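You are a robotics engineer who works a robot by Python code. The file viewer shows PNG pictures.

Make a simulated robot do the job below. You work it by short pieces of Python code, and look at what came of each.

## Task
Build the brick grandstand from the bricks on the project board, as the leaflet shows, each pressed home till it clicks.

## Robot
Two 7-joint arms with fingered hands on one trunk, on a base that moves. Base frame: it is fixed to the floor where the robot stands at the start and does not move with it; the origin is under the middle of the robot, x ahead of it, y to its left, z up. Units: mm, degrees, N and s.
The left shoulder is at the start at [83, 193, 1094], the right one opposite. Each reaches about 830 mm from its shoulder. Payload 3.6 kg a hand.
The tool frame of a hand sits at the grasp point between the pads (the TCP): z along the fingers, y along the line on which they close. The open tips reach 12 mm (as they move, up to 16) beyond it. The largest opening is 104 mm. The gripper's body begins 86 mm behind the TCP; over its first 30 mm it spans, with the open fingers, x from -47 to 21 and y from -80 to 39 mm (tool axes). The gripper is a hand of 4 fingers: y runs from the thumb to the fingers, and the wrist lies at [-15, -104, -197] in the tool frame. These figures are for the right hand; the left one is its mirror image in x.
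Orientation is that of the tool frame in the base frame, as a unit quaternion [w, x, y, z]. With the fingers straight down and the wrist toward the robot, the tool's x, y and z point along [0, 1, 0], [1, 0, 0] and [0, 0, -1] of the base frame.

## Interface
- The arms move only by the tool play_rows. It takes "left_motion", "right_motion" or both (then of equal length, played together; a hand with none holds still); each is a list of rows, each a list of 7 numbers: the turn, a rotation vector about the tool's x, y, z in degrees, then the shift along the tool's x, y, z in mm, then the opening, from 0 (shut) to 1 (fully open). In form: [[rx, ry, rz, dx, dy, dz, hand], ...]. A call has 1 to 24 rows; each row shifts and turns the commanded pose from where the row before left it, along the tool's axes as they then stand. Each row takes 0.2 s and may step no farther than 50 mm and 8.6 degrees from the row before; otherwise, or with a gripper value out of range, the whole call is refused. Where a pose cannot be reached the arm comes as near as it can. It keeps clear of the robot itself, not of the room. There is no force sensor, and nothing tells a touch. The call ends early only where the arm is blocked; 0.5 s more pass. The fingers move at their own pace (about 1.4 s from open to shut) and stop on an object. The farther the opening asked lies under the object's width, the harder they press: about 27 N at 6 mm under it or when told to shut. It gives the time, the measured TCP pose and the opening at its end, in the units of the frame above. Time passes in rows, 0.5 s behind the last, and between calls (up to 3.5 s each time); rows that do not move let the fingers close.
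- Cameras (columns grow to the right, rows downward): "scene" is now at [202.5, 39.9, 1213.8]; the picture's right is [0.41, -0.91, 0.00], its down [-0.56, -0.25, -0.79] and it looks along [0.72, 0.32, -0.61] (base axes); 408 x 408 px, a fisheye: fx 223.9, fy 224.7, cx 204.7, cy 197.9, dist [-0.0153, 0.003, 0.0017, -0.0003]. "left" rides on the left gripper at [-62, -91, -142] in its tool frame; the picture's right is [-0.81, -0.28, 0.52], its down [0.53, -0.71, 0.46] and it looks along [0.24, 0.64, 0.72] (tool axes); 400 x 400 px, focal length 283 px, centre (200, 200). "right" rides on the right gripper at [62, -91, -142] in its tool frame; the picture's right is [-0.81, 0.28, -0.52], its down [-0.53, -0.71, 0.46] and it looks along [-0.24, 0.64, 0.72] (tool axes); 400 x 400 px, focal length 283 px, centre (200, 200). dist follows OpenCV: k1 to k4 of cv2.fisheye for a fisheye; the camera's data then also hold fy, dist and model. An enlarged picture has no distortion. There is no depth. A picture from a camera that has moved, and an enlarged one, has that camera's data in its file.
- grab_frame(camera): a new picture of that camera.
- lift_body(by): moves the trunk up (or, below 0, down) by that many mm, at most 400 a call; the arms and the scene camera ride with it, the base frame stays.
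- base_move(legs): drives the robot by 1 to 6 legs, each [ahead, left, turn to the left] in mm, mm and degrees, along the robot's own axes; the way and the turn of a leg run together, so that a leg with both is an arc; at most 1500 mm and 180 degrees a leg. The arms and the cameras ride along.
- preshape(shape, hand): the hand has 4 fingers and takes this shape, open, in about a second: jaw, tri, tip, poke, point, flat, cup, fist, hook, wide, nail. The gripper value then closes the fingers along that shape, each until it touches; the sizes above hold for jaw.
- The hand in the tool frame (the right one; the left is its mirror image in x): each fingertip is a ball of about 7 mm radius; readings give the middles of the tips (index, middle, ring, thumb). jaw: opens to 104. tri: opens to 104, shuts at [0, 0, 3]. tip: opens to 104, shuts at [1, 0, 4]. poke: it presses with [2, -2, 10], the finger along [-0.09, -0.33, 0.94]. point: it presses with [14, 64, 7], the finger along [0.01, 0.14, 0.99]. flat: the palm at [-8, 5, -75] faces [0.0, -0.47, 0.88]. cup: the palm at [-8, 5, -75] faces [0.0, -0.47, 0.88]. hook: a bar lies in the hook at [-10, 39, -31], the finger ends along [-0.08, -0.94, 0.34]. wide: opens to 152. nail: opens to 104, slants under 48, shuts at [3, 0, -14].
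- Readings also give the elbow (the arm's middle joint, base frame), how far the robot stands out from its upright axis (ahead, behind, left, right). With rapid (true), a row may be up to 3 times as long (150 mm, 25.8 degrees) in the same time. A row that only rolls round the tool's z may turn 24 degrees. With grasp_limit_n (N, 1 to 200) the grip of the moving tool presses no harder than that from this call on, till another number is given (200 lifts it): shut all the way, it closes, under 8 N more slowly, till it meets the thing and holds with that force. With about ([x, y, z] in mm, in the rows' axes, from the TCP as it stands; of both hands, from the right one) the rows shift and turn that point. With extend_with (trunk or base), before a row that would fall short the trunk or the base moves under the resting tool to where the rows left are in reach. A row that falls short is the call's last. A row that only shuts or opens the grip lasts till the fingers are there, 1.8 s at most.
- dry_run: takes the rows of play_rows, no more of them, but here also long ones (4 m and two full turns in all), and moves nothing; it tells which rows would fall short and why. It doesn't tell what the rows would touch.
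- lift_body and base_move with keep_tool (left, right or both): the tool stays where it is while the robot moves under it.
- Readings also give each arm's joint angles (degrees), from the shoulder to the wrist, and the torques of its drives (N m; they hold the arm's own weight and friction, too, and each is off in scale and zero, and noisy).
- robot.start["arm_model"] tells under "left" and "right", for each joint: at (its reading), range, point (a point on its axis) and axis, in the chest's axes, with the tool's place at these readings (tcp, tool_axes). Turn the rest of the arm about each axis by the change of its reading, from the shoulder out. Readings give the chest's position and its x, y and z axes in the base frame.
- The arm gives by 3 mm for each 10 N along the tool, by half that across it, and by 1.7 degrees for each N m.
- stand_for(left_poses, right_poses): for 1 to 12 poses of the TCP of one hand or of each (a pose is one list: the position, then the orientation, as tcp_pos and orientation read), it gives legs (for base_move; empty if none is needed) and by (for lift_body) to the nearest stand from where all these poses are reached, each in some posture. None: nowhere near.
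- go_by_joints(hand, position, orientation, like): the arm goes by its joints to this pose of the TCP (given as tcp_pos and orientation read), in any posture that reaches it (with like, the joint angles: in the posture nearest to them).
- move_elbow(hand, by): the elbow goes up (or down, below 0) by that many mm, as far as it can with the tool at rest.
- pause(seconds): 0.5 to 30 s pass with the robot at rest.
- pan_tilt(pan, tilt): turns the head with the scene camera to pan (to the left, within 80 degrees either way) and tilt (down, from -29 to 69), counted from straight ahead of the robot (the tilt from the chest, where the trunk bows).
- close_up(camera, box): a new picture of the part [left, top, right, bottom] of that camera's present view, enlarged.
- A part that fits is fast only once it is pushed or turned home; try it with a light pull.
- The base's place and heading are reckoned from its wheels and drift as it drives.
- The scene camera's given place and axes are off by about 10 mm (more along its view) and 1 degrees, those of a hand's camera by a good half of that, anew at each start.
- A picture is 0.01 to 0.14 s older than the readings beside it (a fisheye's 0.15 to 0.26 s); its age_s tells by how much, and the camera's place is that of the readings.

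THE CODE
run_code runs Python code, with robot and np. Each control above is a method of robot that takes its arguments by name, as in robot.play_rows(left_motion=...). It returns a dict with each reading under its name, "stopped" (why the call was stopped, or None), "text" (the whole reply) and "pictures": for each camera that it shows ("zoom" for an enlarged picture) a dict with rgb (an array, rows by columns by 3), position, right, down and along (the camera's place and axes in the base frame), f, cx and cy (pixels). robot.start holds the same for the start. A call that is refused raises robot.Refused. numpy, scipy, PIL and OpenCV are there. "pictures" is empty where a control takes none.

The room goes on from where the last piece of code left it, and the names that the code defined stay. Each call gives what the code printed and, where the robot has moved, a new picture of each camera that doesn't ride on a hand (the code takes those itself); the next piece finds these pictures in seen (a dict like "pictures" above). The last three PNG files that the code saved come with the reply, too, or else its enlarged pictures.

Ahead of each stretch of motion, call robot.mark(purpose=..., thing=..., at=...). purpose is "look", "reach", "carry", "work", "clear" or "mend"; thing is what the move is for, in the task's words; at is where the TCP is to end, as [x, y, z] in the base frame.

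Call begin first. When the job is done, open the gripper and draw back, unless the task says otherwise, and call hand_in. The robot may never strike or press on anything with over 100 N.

Request:
begin()

```text
The code runs in /workdir/runs/start0.
time: 0.0
left_tcp_pos: [403.8, 327.4, 1098.4]
left_orientation: [0.0, 0.707, 0.708, 0.001]
left_grip_width: 103.6
left_shape: jaw
left_fingertips: [[-6.5, 57.8, 2.9], [11.9, 59.4, 3.9], [28.2, 59.9, -0.6], [-0.6, -59.3, 2.2]]
left_joint angles: [48.1, 101.0, 22.4, 124.2, 98.5, -84.5, 38.0]
left_joint torques: [4.75, 12.32, 4.13, -2.79, -0.54, 0.61, 0.09]
left_elbow: [90.4, 497.5, 1169.2]
right_tcp_pos: [434.4, -103.3, 1147.3]
right_orientation: [0.001, 0.707, 0.707, -0.001]
right_grip_width: 103.6
right_shape: jaw
right_fingertips: [[6.4, 58.8, 3.3], [-11.3, 59.1, 3.8], [-28.4, 59.0, -0.4], [0.6, -58.7, 1.9]]
right_joint angles: [141.5, 37.6, -57.4, 117.9, 86.3, -115.2, 75.3]
right_joint torques: [8.22, -2.25, 3.89, -2.14, -0.86, 0.25, 0.18]
right_elbow: [327.4, -361.6, 1193.9]
trunk travel left (down, up): [-325.0, 211.0]
robot x, y, heading: [-4.6, -0.9, -0.1]
stands out: [510.0, 279.0, 569.0, 437.0]
chest position: [65.9, 0.3, 1105.3]
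chest axes: [[0.8388, 0.0, -0.5444], [0.0, 1.0, 0.0], [0.5444, 0.0, 0.8388]]
head pan, tilt: [23.9, 37.8]
at 0 s; pictures: scene
```

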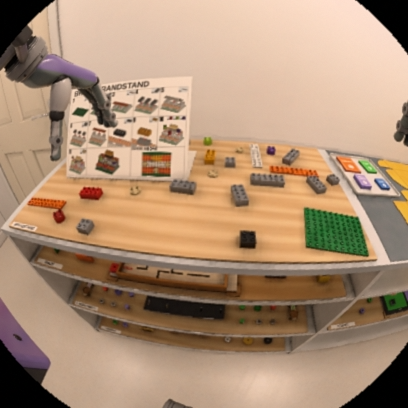

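```python
import json
from PIL import Image
print(robot.start.keys())
print(robot.start['arm_model'])
p=robot.start['pictures']['scene']
print({k:v for k,v in p.items() if k!='rgb'})
r=robot.close_up(camera='scene',box=[60,70,200,190])
z=r['pictures']['zoom']
print({k:v for k,v in z.items() if k!='rgb'}, z['rgb'].shape)
print(r['text'])
```

```text
dict_keys(['stopped', 'text', 'time', 'left_tcp_pos', 'left_orientation', 'left_grip_width', 'left_shape', 'left_fingertips', 'left_joint angles', 'left_joint torques', 'left_elbow', 'right_tcp_pos', 'right_orientation', 'right_grip_width', 'right_shape', 'right_fingertips', 'right_joint angles', 'right_joint torques', 'right_elbow', 'trunk travel left (down, up)', 'robot x, y, heading', 'stands out', 'chest position', 'chest axes', 'head pan, tilt', 'pictures', 'arm_model'])
{'left': {'at': [48.1, 100.98, 22.42, 124.21, 98.55, -84.45, 37.95], 'range': [[-66.0, 170.0], [-23.0, 147.0], [-147.0, 147.0], [2.0, 144.0], [-164.0, 164.0], [-115.0, 115.0], [-172.0, 172.0]], 'point': [[20.0, 124.6, 0.0], [20.0, 192.6, 0.0], [6.7, 284.5, 11.9], [-14.3, 496.8, 67.0], [20.9, 462.9, 150.4], [91.4, 343.0, 288.3], [143.1, 343.0, 269.5]], 'axis': [[0.0, -1.0, 0.0], [0.6678, 0.0, 0.7443], [0.1417, -0.9817, -0.1271], [0.9302, 0.176, -0.3222], [-0.3597, 0.6119, -0.7044], [-0.2106, -0.7887, -0.5776], [-0.9395, 0.0, 0.3425]], 'slides': [False, False, False, False, False, False, False], 'tcp': [286.4, 328.0, 179.7], 'tool_axes': [[-0.0001, 1.0, -0.0003], [0.839, 0.0002, 0.5442], [0.5442, -0.0002, -0.839]]}, 'right': {'at': [141.48, 37.64, -57.38, 117.92, 86.26, -115.17, 75.26], 'range': [[-66.0, 170.0], [-23.0, 147.0], [-147.0, 147.0], [2.0, 144.0], [-164.0, 164.0], [-115.0, 115.0], [-172.0, 172.0]], 'point': [[20.0, -124.6, 0.0], [20.0, -192.6, 0.0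], [66.2, -249.8, 58.0], [170.9, -363.7, 214.8], [152.7, -289.7, 274.2], [89.9, -118.3, 345.2], [141.6, -118.3, 326.3]], 'axis': [[0.0, -1.0, 0.0], [0.7824, 0.0, -0.6228], [0.4932, -0.6107, 0.6195], [-0.864, -0.4269, 0.267], [-0.3205, 0.8753, 0.3622], [0.3312, -0.2547, 0.9086], [0.9395, -0.0001, -0.3425]], 'slides': [False, False, False, False, False, False, False], 'tcp': [284.9, -103.3, 236.5], 'tool_axes': [[0.0001, 1.0, 0.0002], [0.8389, -0.0002, 0.5442], [0.5442, 0.0001, -0.8389]]}}
{'position': array([ 202.5,   39.9, 1213.8]), 'right': array([ 0.4059, -0.9139,  0.    ]), 'down': array([-0.5606, -0.249 , -0.7897]), 'along': array([ 0.7218,  0.3205, -0.6134]), 'f': 223.9, 'cx': 204.7, 'cy': 197.9, 'fy': 224.7, 'dist': array([-0.0153,  0.003 ,  0.0017, -0.0003]), 'model': 'fisheye', 'age_s': 0.166}
{'position': array([ 202.5,   39.9, 1213.8]), 'right': array([ 0.4059, -0.9139,  0.    ]), 'down': array([-0.5606, -0.249 , -0.7897]), 'along': array([ 0.7218,  0.3205, -0.6134]), 'f': 470.8, 'cx': 417.8, 'cy': 396.1, 'age_s': 0.166} (408, 408, 3)
2.10 times; it has an f, cx and cy of its own
at 0 s; pictures: 002_zoom.png
```

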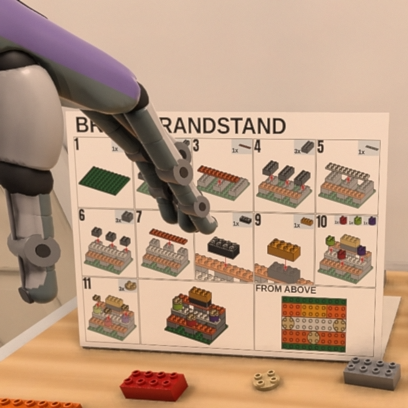

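```python
def zoom(cam,box):
    r=robot.close_up(camera=cam,box=box); return r['pictures']['zoom']
def save(name,rgb,s=1):
    im=Image.fromarray(np.asarray(rgb).astype(np.uint8))
    if s!=1: im=im.resize((int(im.width*s),int(im.height*s)),Image.LANCZOS)
    im.save(name)
def mosaic(name,ims,cols=2,s=1):
    h=max(i.shape[0] for i in ims); w=max(i.shape[1] for i in ims)
    rows=(len(ims)+cols-1)//cols
    M=np.zeros((rows*h,cols*w,3),np.uint8)
    for k,i in enumerate(ims):
        M[(k//cols)*h:(k//cols)*h+i.shape[0],(k%cols)*w:(k%cols)*w+i.shape[1]]=i
    save(name,M,s)
L=robot.grab_frame(camera='left')['pictures']['left']; R=robot.grab_frame(camera='right')['pictures']['right']
mosaic('hands.png',[L['rgb'],R['rgb']],2,1.5)
zs=[zoom('scene',b) for b in ([65,85,115,135],[105,80,155,130],[145,78,195,128],[65,118,115,168],[105,112,155,162],[145,108,195,158])]
mosaic('leaf.png',[z['rgb'] for z in zs],3)
zs2=[zoom('scene',b) for b in ([62,143,102,183],[88,140,128,180],[133,140,178,185])]
mosaic('leaf2.png',[z['rgb'] for z in zs2],3)
```

```text
at 0 s; pictures: hands.png, leaf.png, leaf2.png
```

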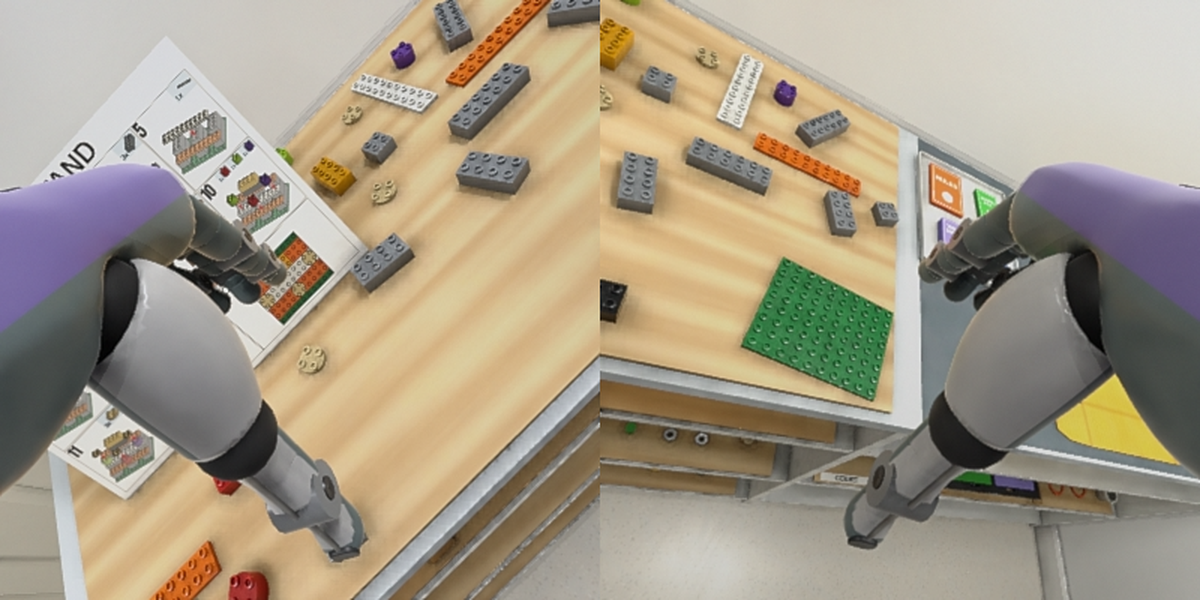

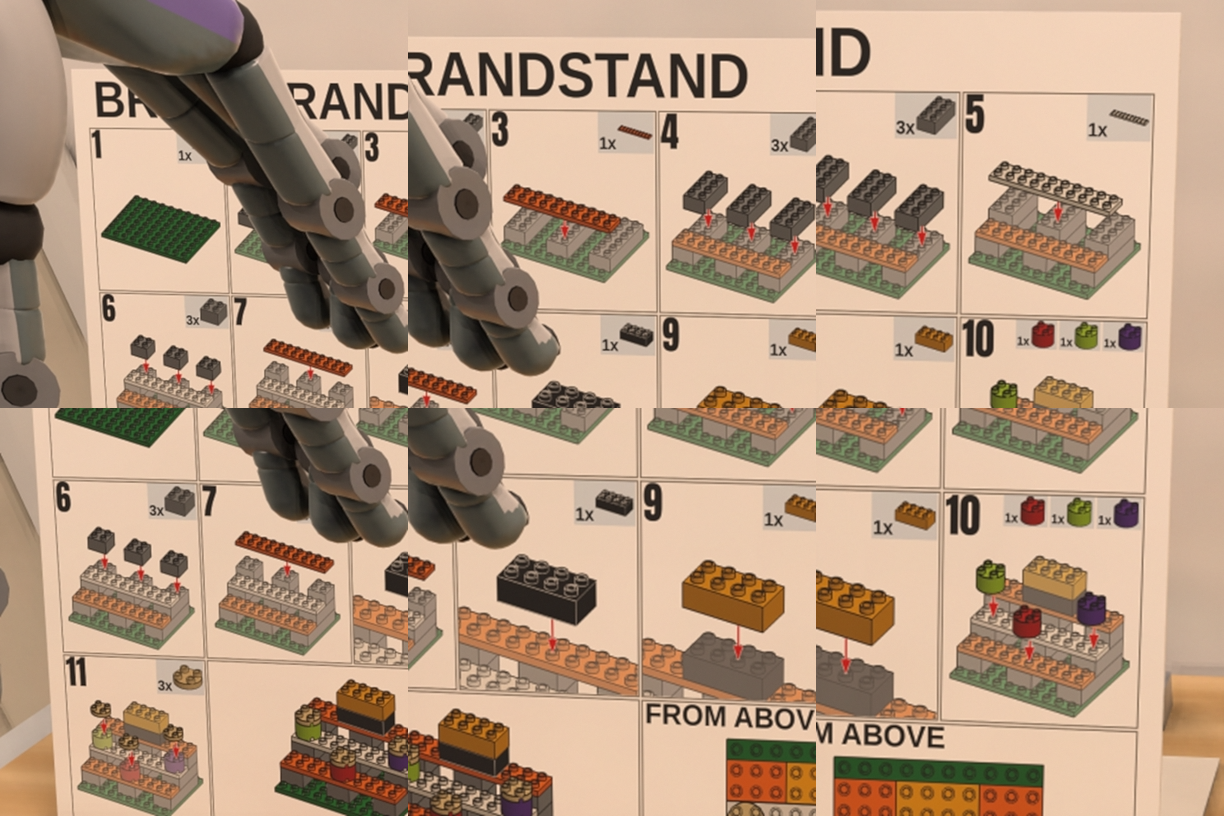

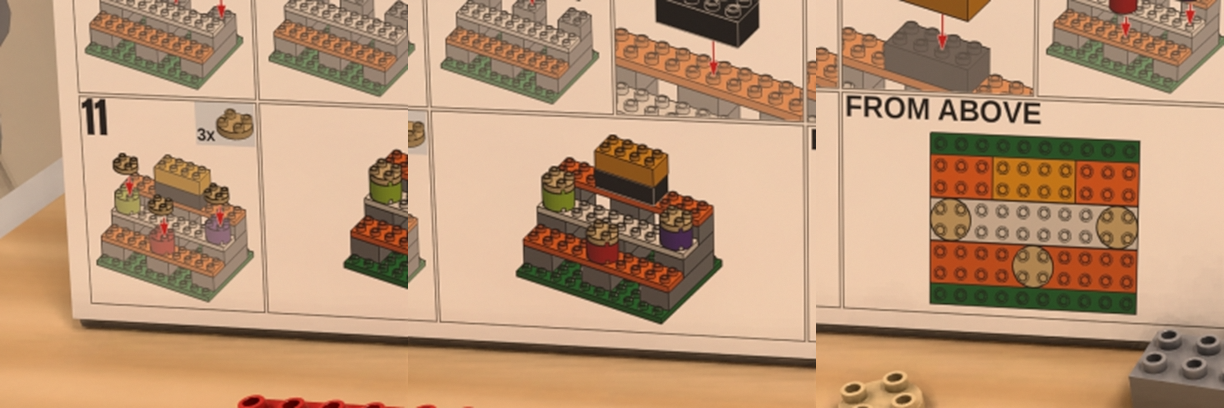

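```python
zs=[zoom('scene',b) for b in ([112,88,140,116],[135,86,163,114],[160,86,188,114],[66,122,94,150],[88,120,116,148],[160,117,188,145])]
mosaic('leaf.png',[z['rgb'] for z in zs],3)
zs=[zoom('scene',b) for b in ([15,165,115,265],[110,150,210,250],[190,125,260,195],[245,130,315,200],[280,150,350,220],[290,185,380,275])]
mosaic('board.png',[z['rgb'] for z in zs],3)
zs=[zoom('scene',b) for b in ([190,165,290,265],[65,148,95,178],[92,146,124,178],[140,146,174,180])]
mosaic('board2.png',[z['rgb'] for z in zs],2,1.4)
```

```text
at 0 s; pictures: leaf.png, board.png, board2.png
```

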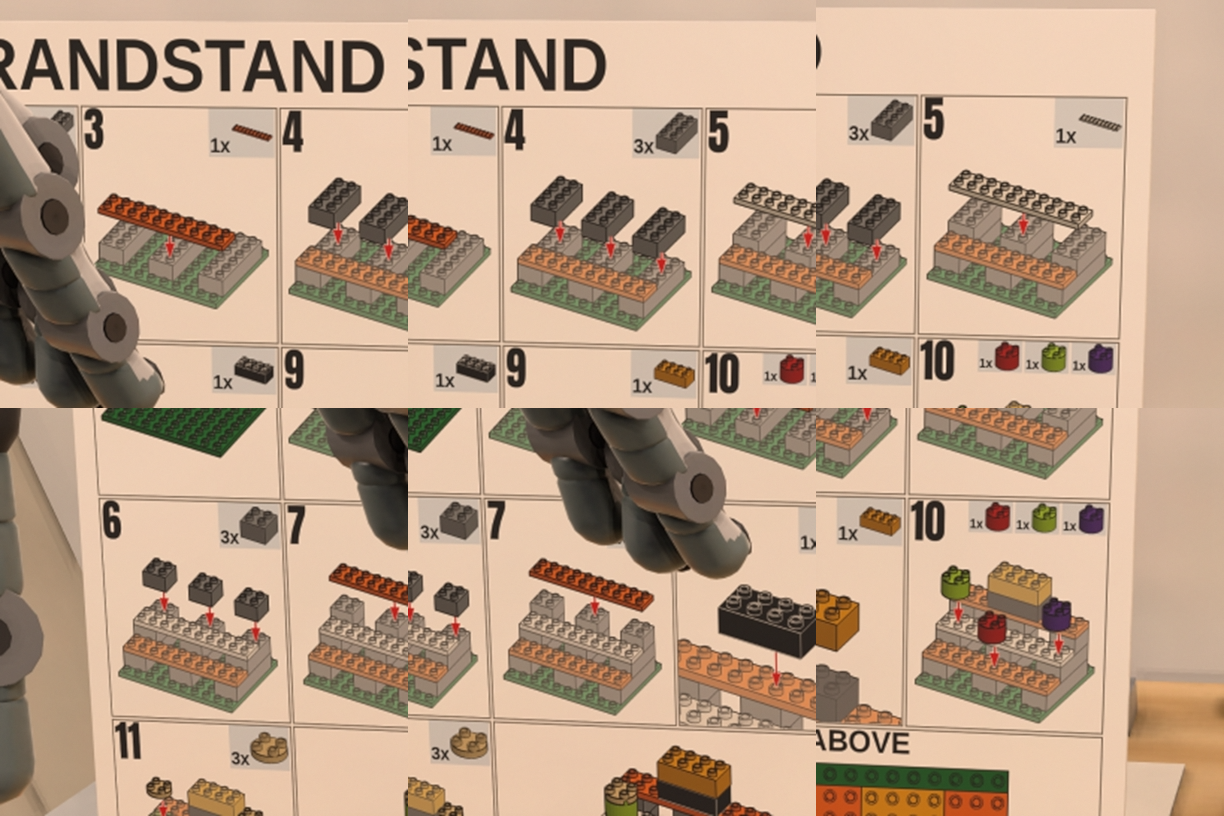

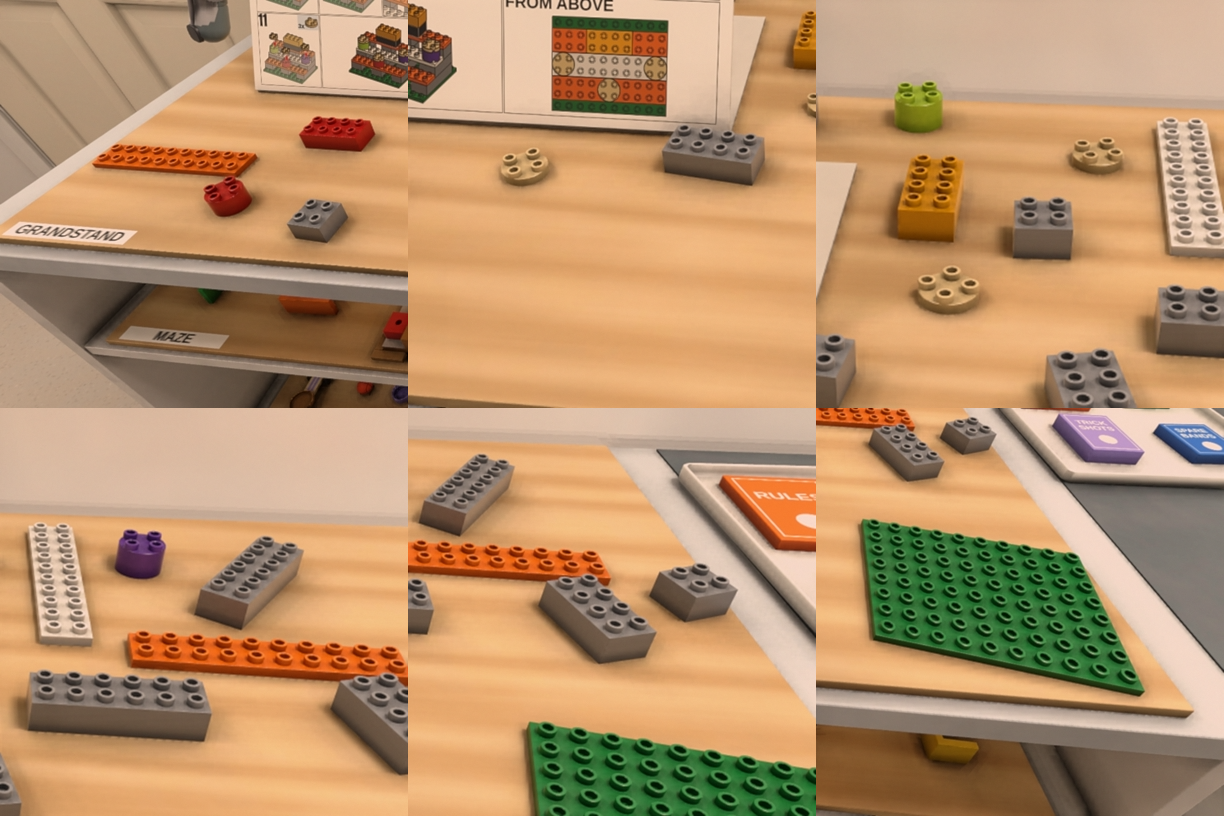

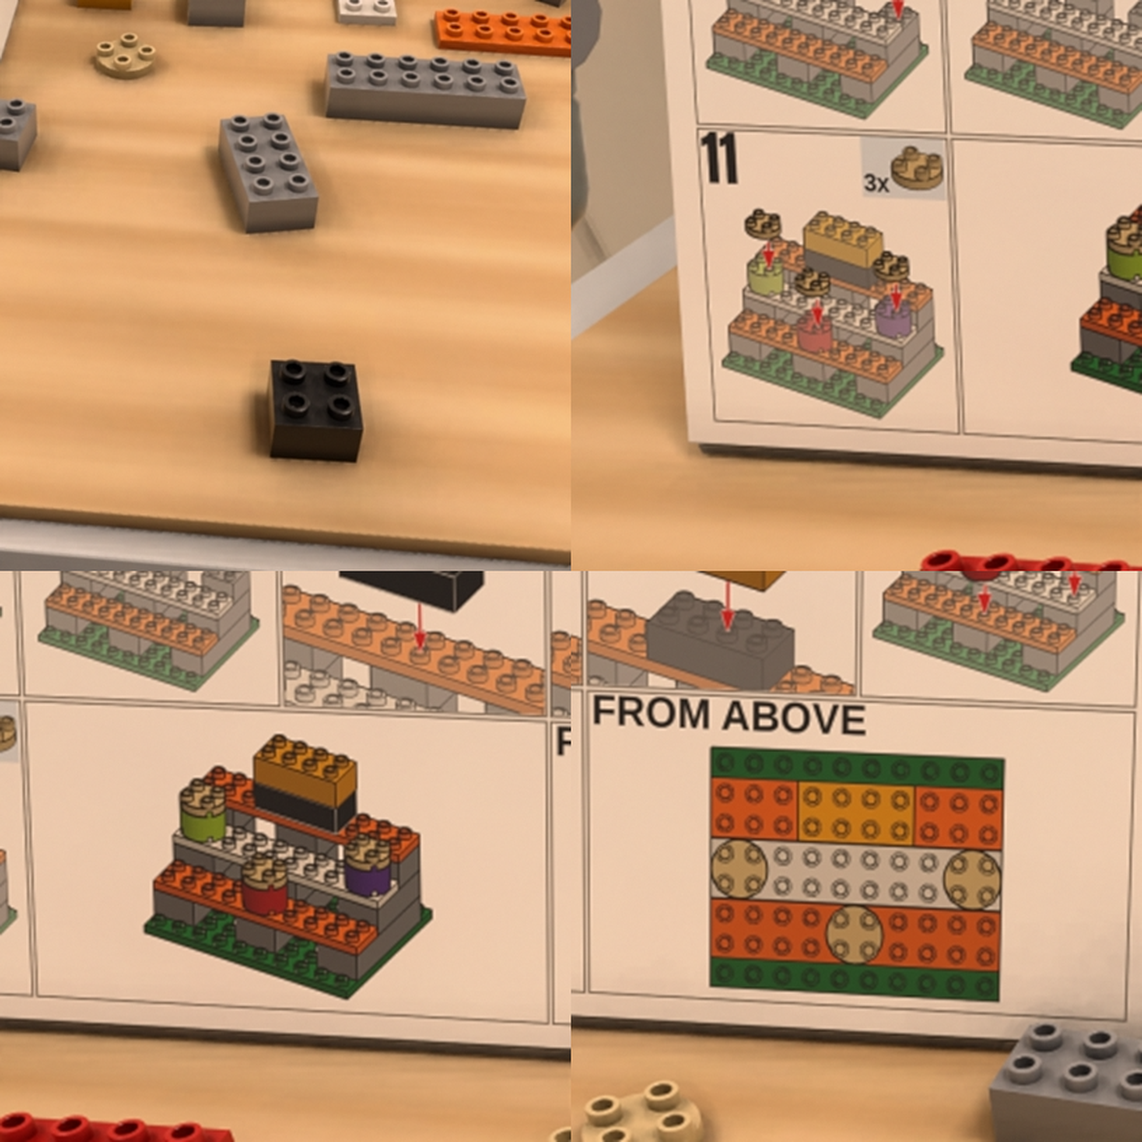

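```python
import time, cv2, os
from scipy.spatial.transform import Rotation as Rot
from scipy.optimize import least_squares, minimize
print(os.cpu_count())
np.set_printoptions(precision=2,suppress=True,linewidth=160)
def camR(c): return np.array([c['right'],c['down'],c['along']]).T  # cam->base
def proj(c,P):
    P=np.atleast_2d(P); X=(P-c['position'])@camR(c)
    if c.get('model')=='fisheye':
        r=np.hypot(X[:,0],X[:,1]); th=np.arctan2(r,X[:,2]); k=c['dist']
        td=th*(1+k[0]*th**2+k[1]*th**4+k[2]*th**6+k[3]*th**8)
        return np.c_[c['f']*td*X[:,0]/r+c['cx'],c['fy']*td*X[:,1]/r+c['cy']]
    return np.c_[c['f']*X[:,0]/X[:,2]+c['cx'],c['f']*X[:,1]/X[:,2]+c['cy']]
def ray(c,uv):
    uv=np.atleast_2d(np.array(uv,float))
    if c.get('model')=='fisheye':
        a=(uv[:,0]-c['cx'])/c['f']; b=(uv[:,1]-c['cy'])/c['fy']; td=np.hypot(a,b); th=td.copy(); k=c['dist']
        for _ in range(10): th=td/(1+k[0]*th**2+k[1]*th**4+k[2]*th**6+k[3]*th**8)
        d=np.c_[np.sin(th)*a/td,np.sin(th)*b/td,np.cos(th)]
    else:
        d=np.c_[(uv[:,0]-c['cx'])/c['f'],(uv[:,1]-c['cy'])/c['f'],np.ones(len(uv))]
    d=d@camR(c).T
    return d/np.linalg.norm(d,axis=1)[:,None]
def onz(c,uv,z):
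    d=ray(c,uv); t=(z-c['position'][2])/d[:,2]; return c['position']+d*t[:,None]
def tri(obs):
    A=np.zeros((3,3));b=np.zeros(3)
    for c,uv in obs:
        d=ray(c,uv)[0]; M=np.eye(3)-np.outer(d,d); A+=M; b+=M@c['position']
    X=np.linalg.solve(A,b)
    return X,[np.linalg.norm(np.cross(X-c['position'],ray(c,uv)[0])) for c,uv in obs]
S0=robot.start['pictures']['scene']
print({k:v for k,v in R.items() if k!='rgb'})
print({k:v for k,v in L.items() if k!='rgb'})
zS=zoom('scene',[295,195,375,275]); zR=zoom('right',[85,155,205,275])
mosaic('a.png',[zS['rgb'],np.pad(zR['rgb'],((0,8),(0,8),(0,0)))],2,2)
print(zS['rgb'].shape,zR['rgb'].shape)
```

```text
2
{'position': array([ 343.9,  -41.2, 1290.6]), 'right': array([ 0.28, -0.81,  0.52]), 'down': array([-0.71, -0.53, -0.45]), 'along': array([ 0.64, -0.24, -0.72]), 'f': 283.3, 'cx': 200.0, 'cy': 200.0, 'age_s': 0.12}
{'position': array([ 312. ,  264.5, 1242.6]), 'right': array([-0.28, -0.81, -0.52]), 'down': array([-0.71,  0.53, -0.46]), 'along': array([ 0.64,  0.24, -0.72]), 'f': 283.3, 'cx': 200.0, 'cy': 200.0, 'age_s': 0.119}
(408, 408, 3) (400, 400, 3)
at 0 s; pictures: a.png
```

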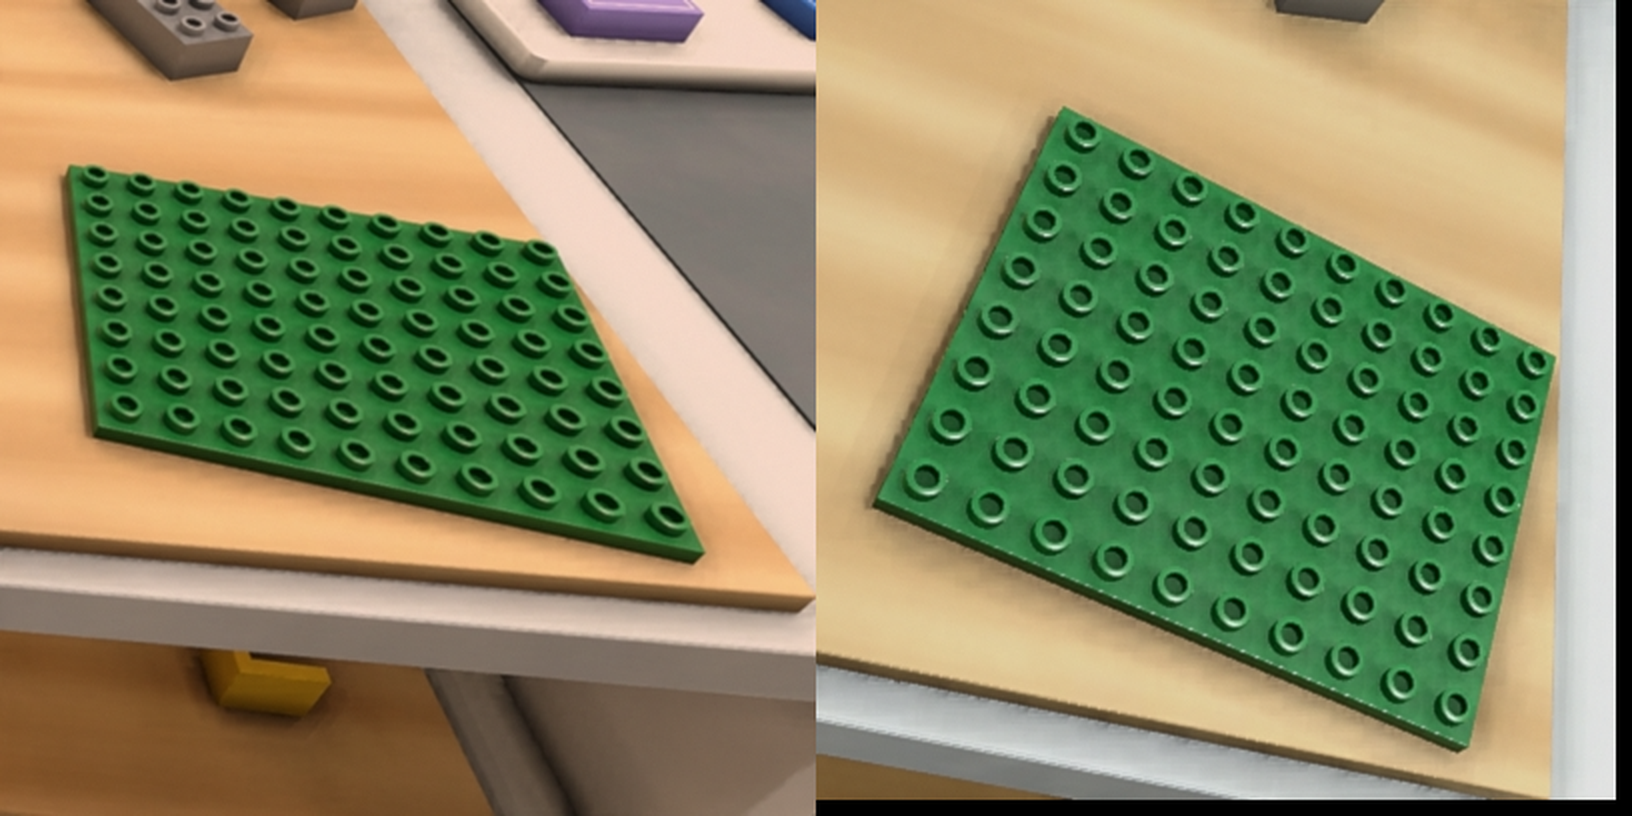

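```python
sc=np.array([[70,166],[555,247],[704,552],[95,428]])/2; rc=(np.array([[1064,107],[1555,357],[1467,745],[875,499]])-[816,0])/2
C=[]
for a,b in zip(sc,rc):
    X,e=tri([(zS,a),(zR,b)]); C.append(X); print(X,np.array(e))
C=np.array(C); print(np.linalg.norm(C-np.roll(C,1,0),axis=1))
# PnP with pitch 16
for c,uv in ((zS,sc),(zR,rc)):
    def f(p):
        Rz=Rot.from_euler('z',p[3],degrees=True).as_matrix()
        P=np.array([[64,80,0],[64,-80,0],[-64,-80,0],[-64,80,0]])@Rz.T+p[:3]
        return (proj(c,P)-uv).ravel()
    s=least_squares(f,[450,-100,900,0]); print(s.x,s.fun)
```

```text
[667.46 -25.74 875.3 ] [1.72 1.72]
[ 680.91 -179.29  882.06] [3.08 3.08]
[ 563.7  -198.68  873.57] [3.83 3.83]
[546.7  -41.62 867.06] [2.39 2.39]
[122.08 154.29 119.1  158.11]
[ 612.79 -113.64  875.22    7.19] [-1.22 -0.39 -1.51  1.66  0.89  1.02  1.34 -2.26]
[ 622.74 -110.93  865.5     7.34] [-0.7  -0.28 -0.11 -0.22 -0.27  0.86  0.92 -0.37]
at 0 s; pictures: none, as the robot has not moved
```

```python
items={'orangeA':(47,203),'red24':(91,192),'redR':(59,215),'g22A':(86,226),'tanA':(135,190),'g24A':(183,186),'g24B':(239,195),'black22':(248,239),'tanB':(213,173),'yellow':(210,156),'lime':(208,141),'g22B':(230,162),'tanC':(240,150),'white':(256,155),'purple':(271,150),'g26A':(267,180),'g26B':(291,157),'orangeB':(294,171),'g24C':(316,184),'g22C':(333,179)}
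for k,uv in items.items(): print(k,onz(S0,uv,880)[0])
for k,uv in {'leafL':(67,177),'leafR':(187,181),'boardFL':(9,228),'boardFR':(377,260),'boardBR':(318,149),'boardBmid':(200,140)}.items(): print(k,onz(S0,uv,868)[0])
zs=[zoom('scene',b) for b in ([0,130,100,230],[160,110,230,180])]+[zoom('left',b) for b in ([150,20,290,160],[0,250,150,400])]
mosaic('a.png',[z['rgb'] for z in zs],2,1.5)
```

```text
orangeA [390.6  616.82 880.  ]
red24 [491.35 513.95 880.  ]
redR [377.61 528.2  880.  ]
g22A [388.26 421.47 880.  ]
tanA [551.55 396.29 880.  ]
g24A [618.5  286.83 880.  ]
g24B [640.72 140.94 880.  ]
black22 [508.08  80.47 880.  ]
tanB [710.27 239.48 880.  ]
yellow [804.51 288.37 880.  ]
lime [915.43 343.01 880.  ]
g22B [793.12 216.01 880.  ]
tanC [891.55 211.94 880.  ]
white [879.38 151.78 880.  ]
purple [946.31 110.41 880.  ]
g26A [740.49  87.94 880.  ]
g26B [927.02  34.47 880.  ]
orangeB [831.25  16.46 880.  ]
g24C [787.7  -56.28 880.  ]
g22C [ 847.59 -115.62  880.  ]
leafL [524.99 694.59 868.  ]
leafR [659.55 297.09 868.  ]
boardFL [256.14 673.15 868.  ]
boardFR [ 559.   -228.83  868.  ]
boardBR [1097.47  -72.9   868.  ]
boardBmid [937.58 386.39 868.  ]
at 0 s; pictures: a.png
```

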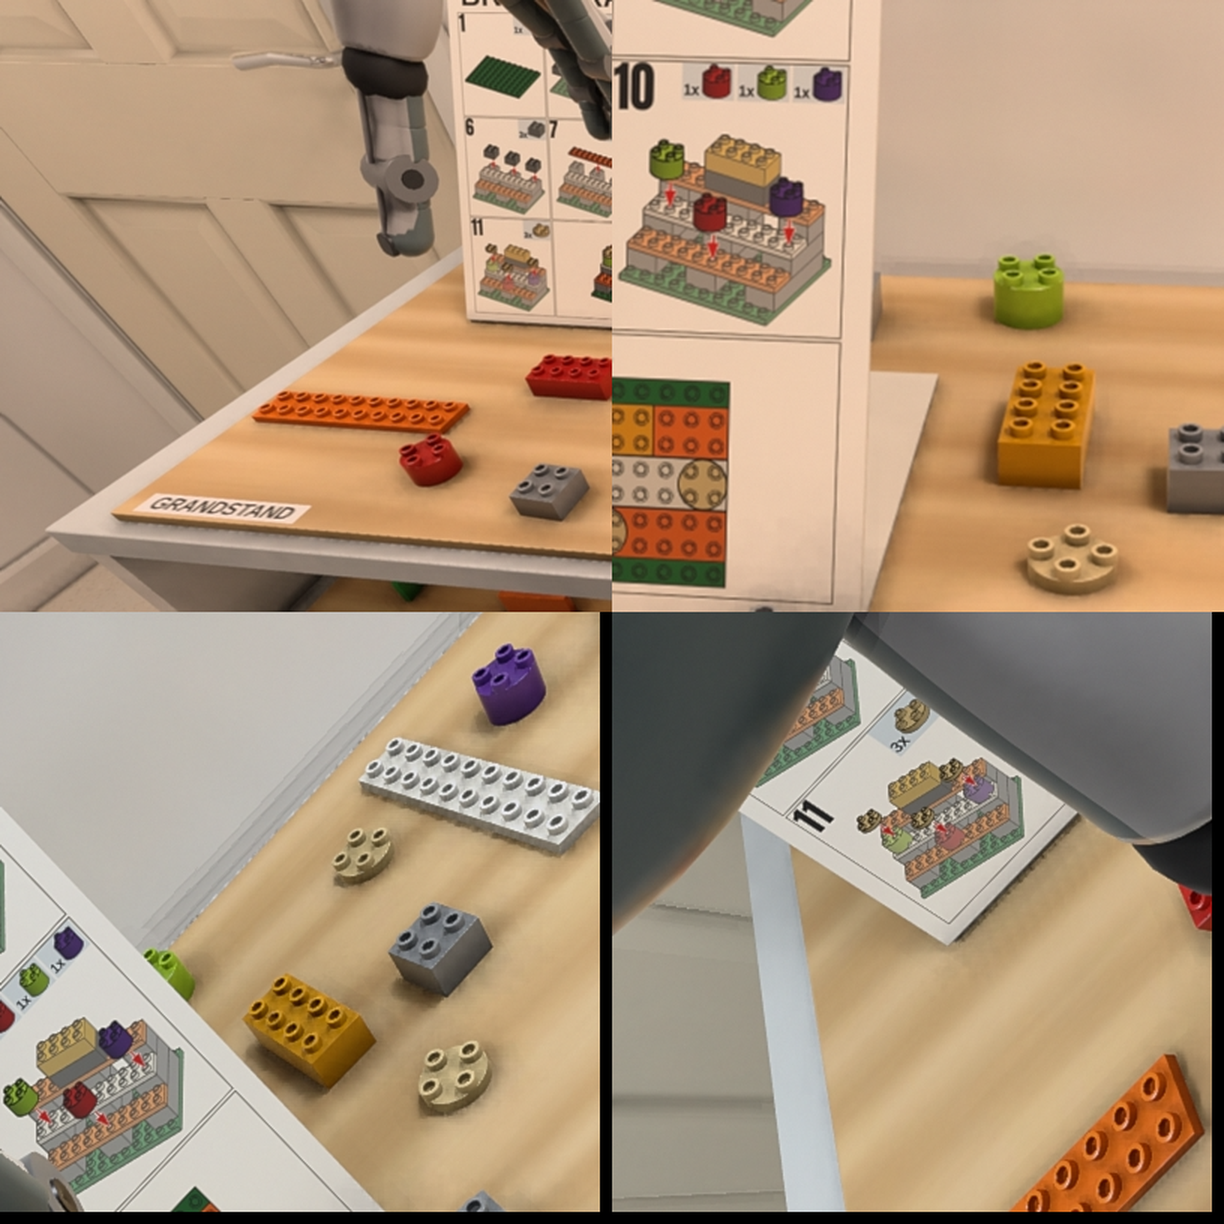

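```python
zs=[zoom('scene',b) for b in ([110,290,250,408],[250,240,408,398],[0,250,140,390],[300,90,408,198])]
mosaic('a.png',[z['rgb'] for z in zs],2,1.5)
def toolR(yaw,pitch=0,roll=0):
    R0=np.array([[0,1,0],[1,0,0],[0,0,-1]],float).T
    return Rot.from_euler('z',yaw,degrees=True).as_matrix()@R0@Rot.from_euler('xy',[pitch,roll],degrees=True).as_matrix()
def q_of(Rm):
    q=Rot.from_matrix(Rm).as_quat(); return [float(q[3]),float(q[0]),float(q[1]),float(q[2])]
def R_of(q): return Rot.from_quat([q[1],q[2],q[3],q[0]]).as_matrix()
def pose(p,yaw): return [float(x) for x in p]+q_of(toolR(yaw))
for nm,ps in {'plate':[pose([618,-112,880],97),pose([618,-112,880],7)],'far':[pose([618,-112,880],97),pose([618,-112,880],7),pose([930,34,875],60),pose([946,110,875],30)],'lime':[pose([618,-112,880],97),pose([915,343,875],40)]}.items():
    r=robot.stand_for(right_poses=ps); print(nm,r['text'])
for uv in [(175,402),(190,407)]:
    print([onz(S0,uv,z)[0] for z in (0,150,300)])
for uv in [(98,332),(290,352),(330,330)]: print('shelf foot',onz(S0,uv,0)[0],onz(S0,uv,60)[0])
```

```text
plate legs: [[75.0, 0.0, 0.0]]
by: 0.0
far legs: [[150.0, 75.0, 0.0], [0.0, 0.0, 60.0]]
by: 0.0
lime legs: [[150.0, 75.0, 0.0], [0.0, 0.0, 60.0]]
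by: -100.0
[array([132.14, 163.16,   0.  ]), array([140.83, 147.93, 150.  ]), array([149.53, 132.7 , 300.  ])]
[array([140.1,  87.9,   0. ]), array([147.81,  81.97, 150.  ]), array([155.52,  76.04, 300.  ])]
shelf foot [254.51 725.81   0.  ] [251.94 691.91  60.  ]
shelf foot [ 596.48 -282.45    0.  ] [ 577.   -266.51   60.  ]
shelf foot [ 784.24 -500.89    0.  ] [ 755.48 -474.15   60.  ]
at 0 s; pictures: scene, a.png
```

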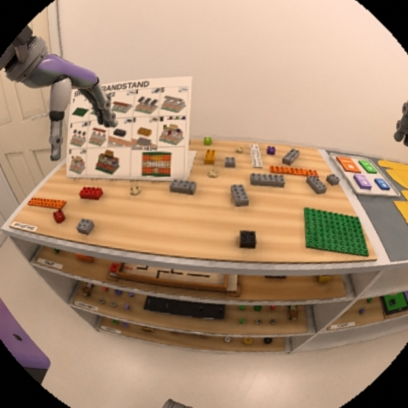

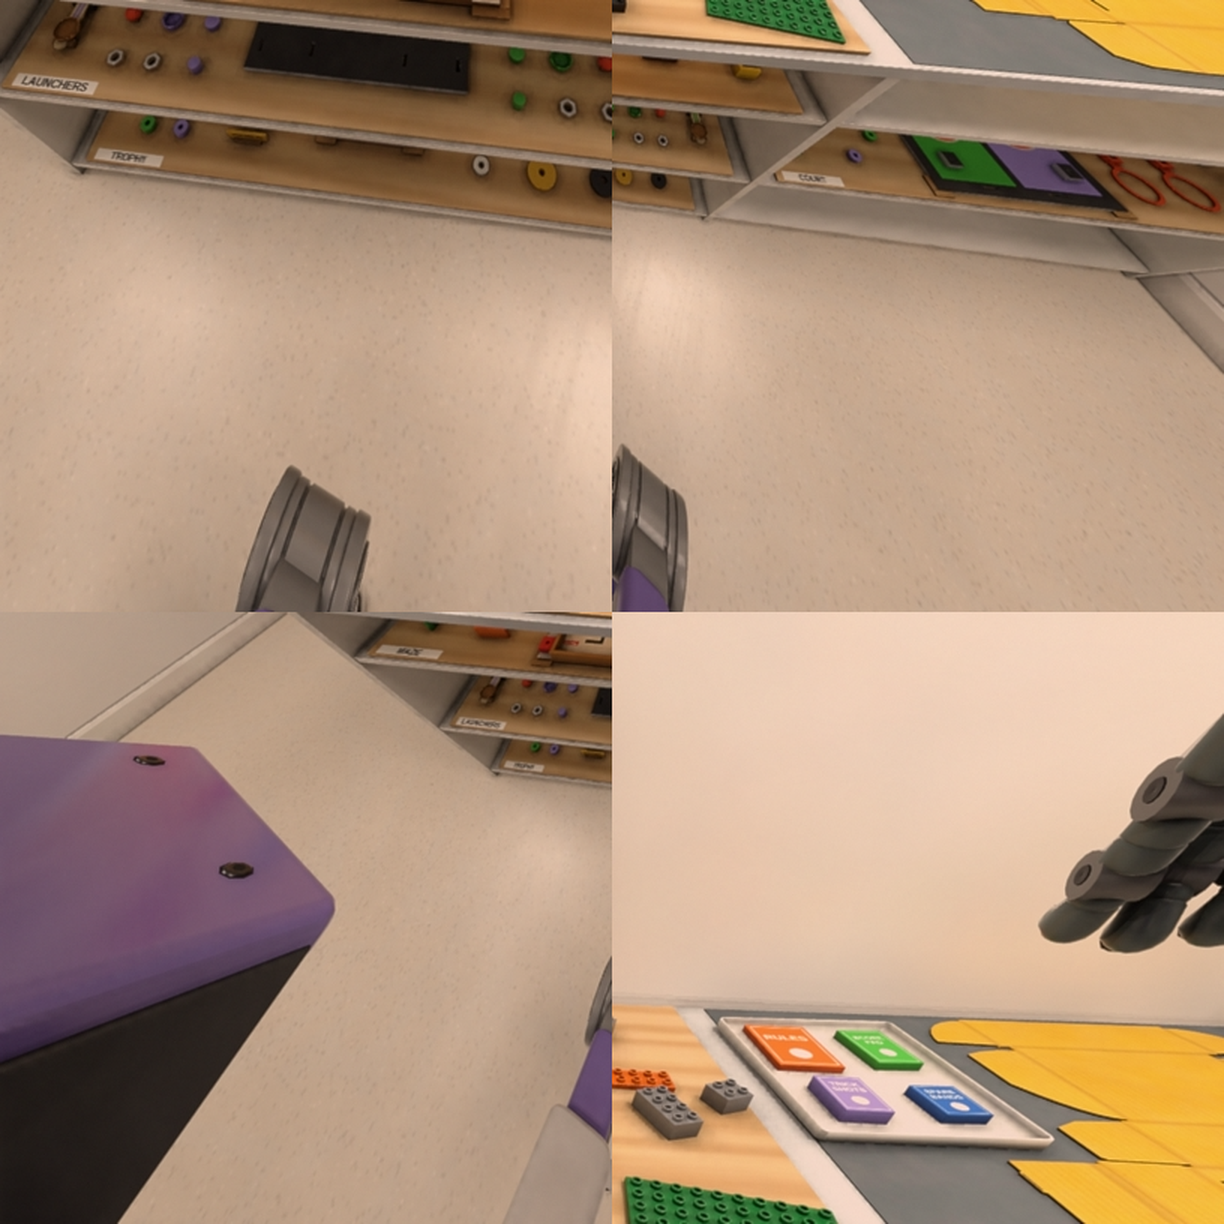

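```python
robot.mark(purpose='look',thing='room between the base and the shelf',at=[434,-103,1147])
r=robot.pan_tilt(pan=0,tilt=69); print(r['text'])
```

```text
time: 1.2
left_tcp_pos: [403.8, 327.4, 1098.4]
left_orientation: [0.0, 0.707, 0.708, 0.001]
left_grip_width: 103.6
left_shape: jaw
left_fingertips: [[-6.5, 57.8, 2.9], [11.9, 59.4, 3.9], [28.2, 59.9, -0.6], [-0.6, -59.3, 2.2]]
left_joint angles: [48.1, 101.0, 22.4, 124.2, 98.5, -84.5, 38.0]
left_joint torques: [4.99, 11.97, 4.02, -2.76, -0.52, 0.58, 0.1]
left_elbow: [90.4, 497.5, 1169.2]
right_tcp_pos: [434.4, -103.3, 1147.3]
right_orientation: [0.001, 0.707, 0.707, -0.001]
right_grip_width: 103.6
right_shape: jaw
right_fingertips: [[6.4, 58.8, 3.3], [-11.3, 59.1, 3.8], [-28.4, 59.0, -0.4], [0.6, -58.7, 1.9]]
right_joint angles: [141.5, 37.6, -57.4, 117.9, 86.3, -115.2, 75.3]
right_joint torques: [8.51, -1.81, 3.8, -2.45, -0.78, 0.28, 0.18]
right_elbow: [327.4, -361.6, 1193.9]
trunk travel left (down, up): [-325.0, 211.0]
robot x, y, heading: [-4.6, -0.9, -0.1]
stands out: [510.0, 279.0, 569.0, 437.0]
chest position: [65.9, 0.3, 1105.3]
chest axes: [[0.8388, 0.0, -0.5444], [0.0, 1.0, 0.0], [0.5444, 0.0, 0.8388]]
head pan, tilt: [9.3, 56.7]
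cut short: leg 1
at 1 s; pictures: scene
```

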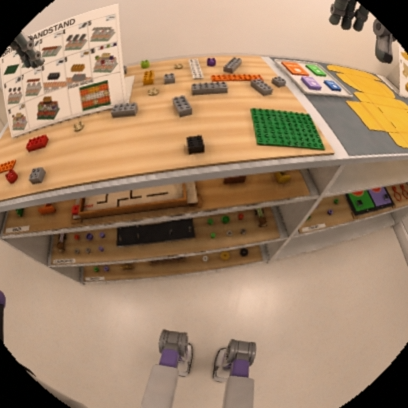

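```python
S1=seen['scene']; print({k:v for k,v in S1.items() if k!='rgb'})
for uv in [(174,331),(242,341),(190,345),(220,348)]:
    print(uv,[onz(S1,uv,z)[0] for z in (0,300,450,600)])
z=zoom('scene',[130,300,280,408]); save('a.png',z['rgb'],2)
AM=robot.start['arm_model']
def fk(hand,q,full=False):
    m=AM[hand]; Rm=np.eye(3); t=np.zeros(3); pts=[]
    for i in range(7):
        a=np.array(m['axis'][i]); a=a/np.linalg.norm(a); p=np.array(m['point'][i])
        pts.append(Rm@p+t)
        Ri=Rot.from_rotvec(a*np.radians(q[i]-m['at'][i])).as_matrix()
        t=Rm@(p-Ri@p)+t; Rm=Rm@Ri
    P=Rm@np.array(m['tcp'])+t; Rt=Rm@np.array(m['tool_axes']).T
    return (P,Rt,pts) if full else (P,Rt)
CH0=(np.array(robot.start['chest position']),np.array(robot.start['chest axes']).T)
for h in('left','right'):
    P,Rt,pts=fk(h,robot.start[h+'_joint angles'],True); print(CH0[1]@P+CH0[0],CH0[1]@Rt,[CH0[1]@p+CH0[0] for p in pts])
```

```text
{'position': array([ 190.2,   12.7, 1184.4]), 'right': array([ 0.16, -0.99,  0.  ]), 'down': array([-0.83, -0.14, -0.55]), 'along': array([ 0.54,  0.09, -0.84]), 'f': 223.9, 'cx': 204.7, 'cy': 197.9, 'fy': 224.7, 'dist': array([-0.02,  0.  ,  0.  , -0.  ]), 'model': 'fisheye', 'age_s': 0.188}
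(174, 331) [array([143.42, 161.72,   0.  ]), array([155.27, 123.97, 300.  ]), array([161.19, 105.1 , 450.  ]), array([167.12,  86.23, 600.  ])]
(242, 341) [array([ 143.52, -184.44,    0.  ]), array([ 155.35, -134.51,  300.  ]), array([ 161.26, -109.54,  450.  ]), array([167.17, -84.57, 600.  ])]
(190, 345) [array([85.78, 69.54,  0.  ]), array([112.23,  55.14, 300.  ]), array([125.46,  47.95, 450.  ]), array([138.68,  40.75, 600.  ])]
(220, 348) [array([ 93.87, -80.  ,   0.  ]), array([118.27, -56.52, 300.  ]), array([130.47, -44.78, 450.  ]), array([142.67, -33.04, 600.  ])]
[ 403.96  328.62 1100.05] [[-0.  1. -0.]
 [ 1.  0.  0.]
 [ 0. -0. -1.]] [array([  82.68,  124.9 , 1094.41]), array([  82.68,  192.9 , 1094.41]), array([  77.99,  284.79, 1111.67]), array([  90.36,  497.08, 1169.38]), array([ 165.31,  463.19, 1220.14]), array([ 299.58,  343.31, 1297.36]), array([ 332.69,  343.4 , 1253.43])]
[ 433.48 -102.85 1148.54] [[ 0.  1. -0.]
 [ 1. -0. -0.]
 [-0. -0. -1.]] [array([  82.68, -124.3 , 1094.41]), array([  82.68, -192.3 , 1094.41]), array([ 153.03, -249.45, 1117.95]), array([ 326.27, -363.21, 1192.55]), array([ 343.32, -289.19, 1252.26]), array([ 329.24, -117.77, 1345.96]), array([ 362.28, -117.79, 1301.94])]
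at 1 s; pictures: a.png
```

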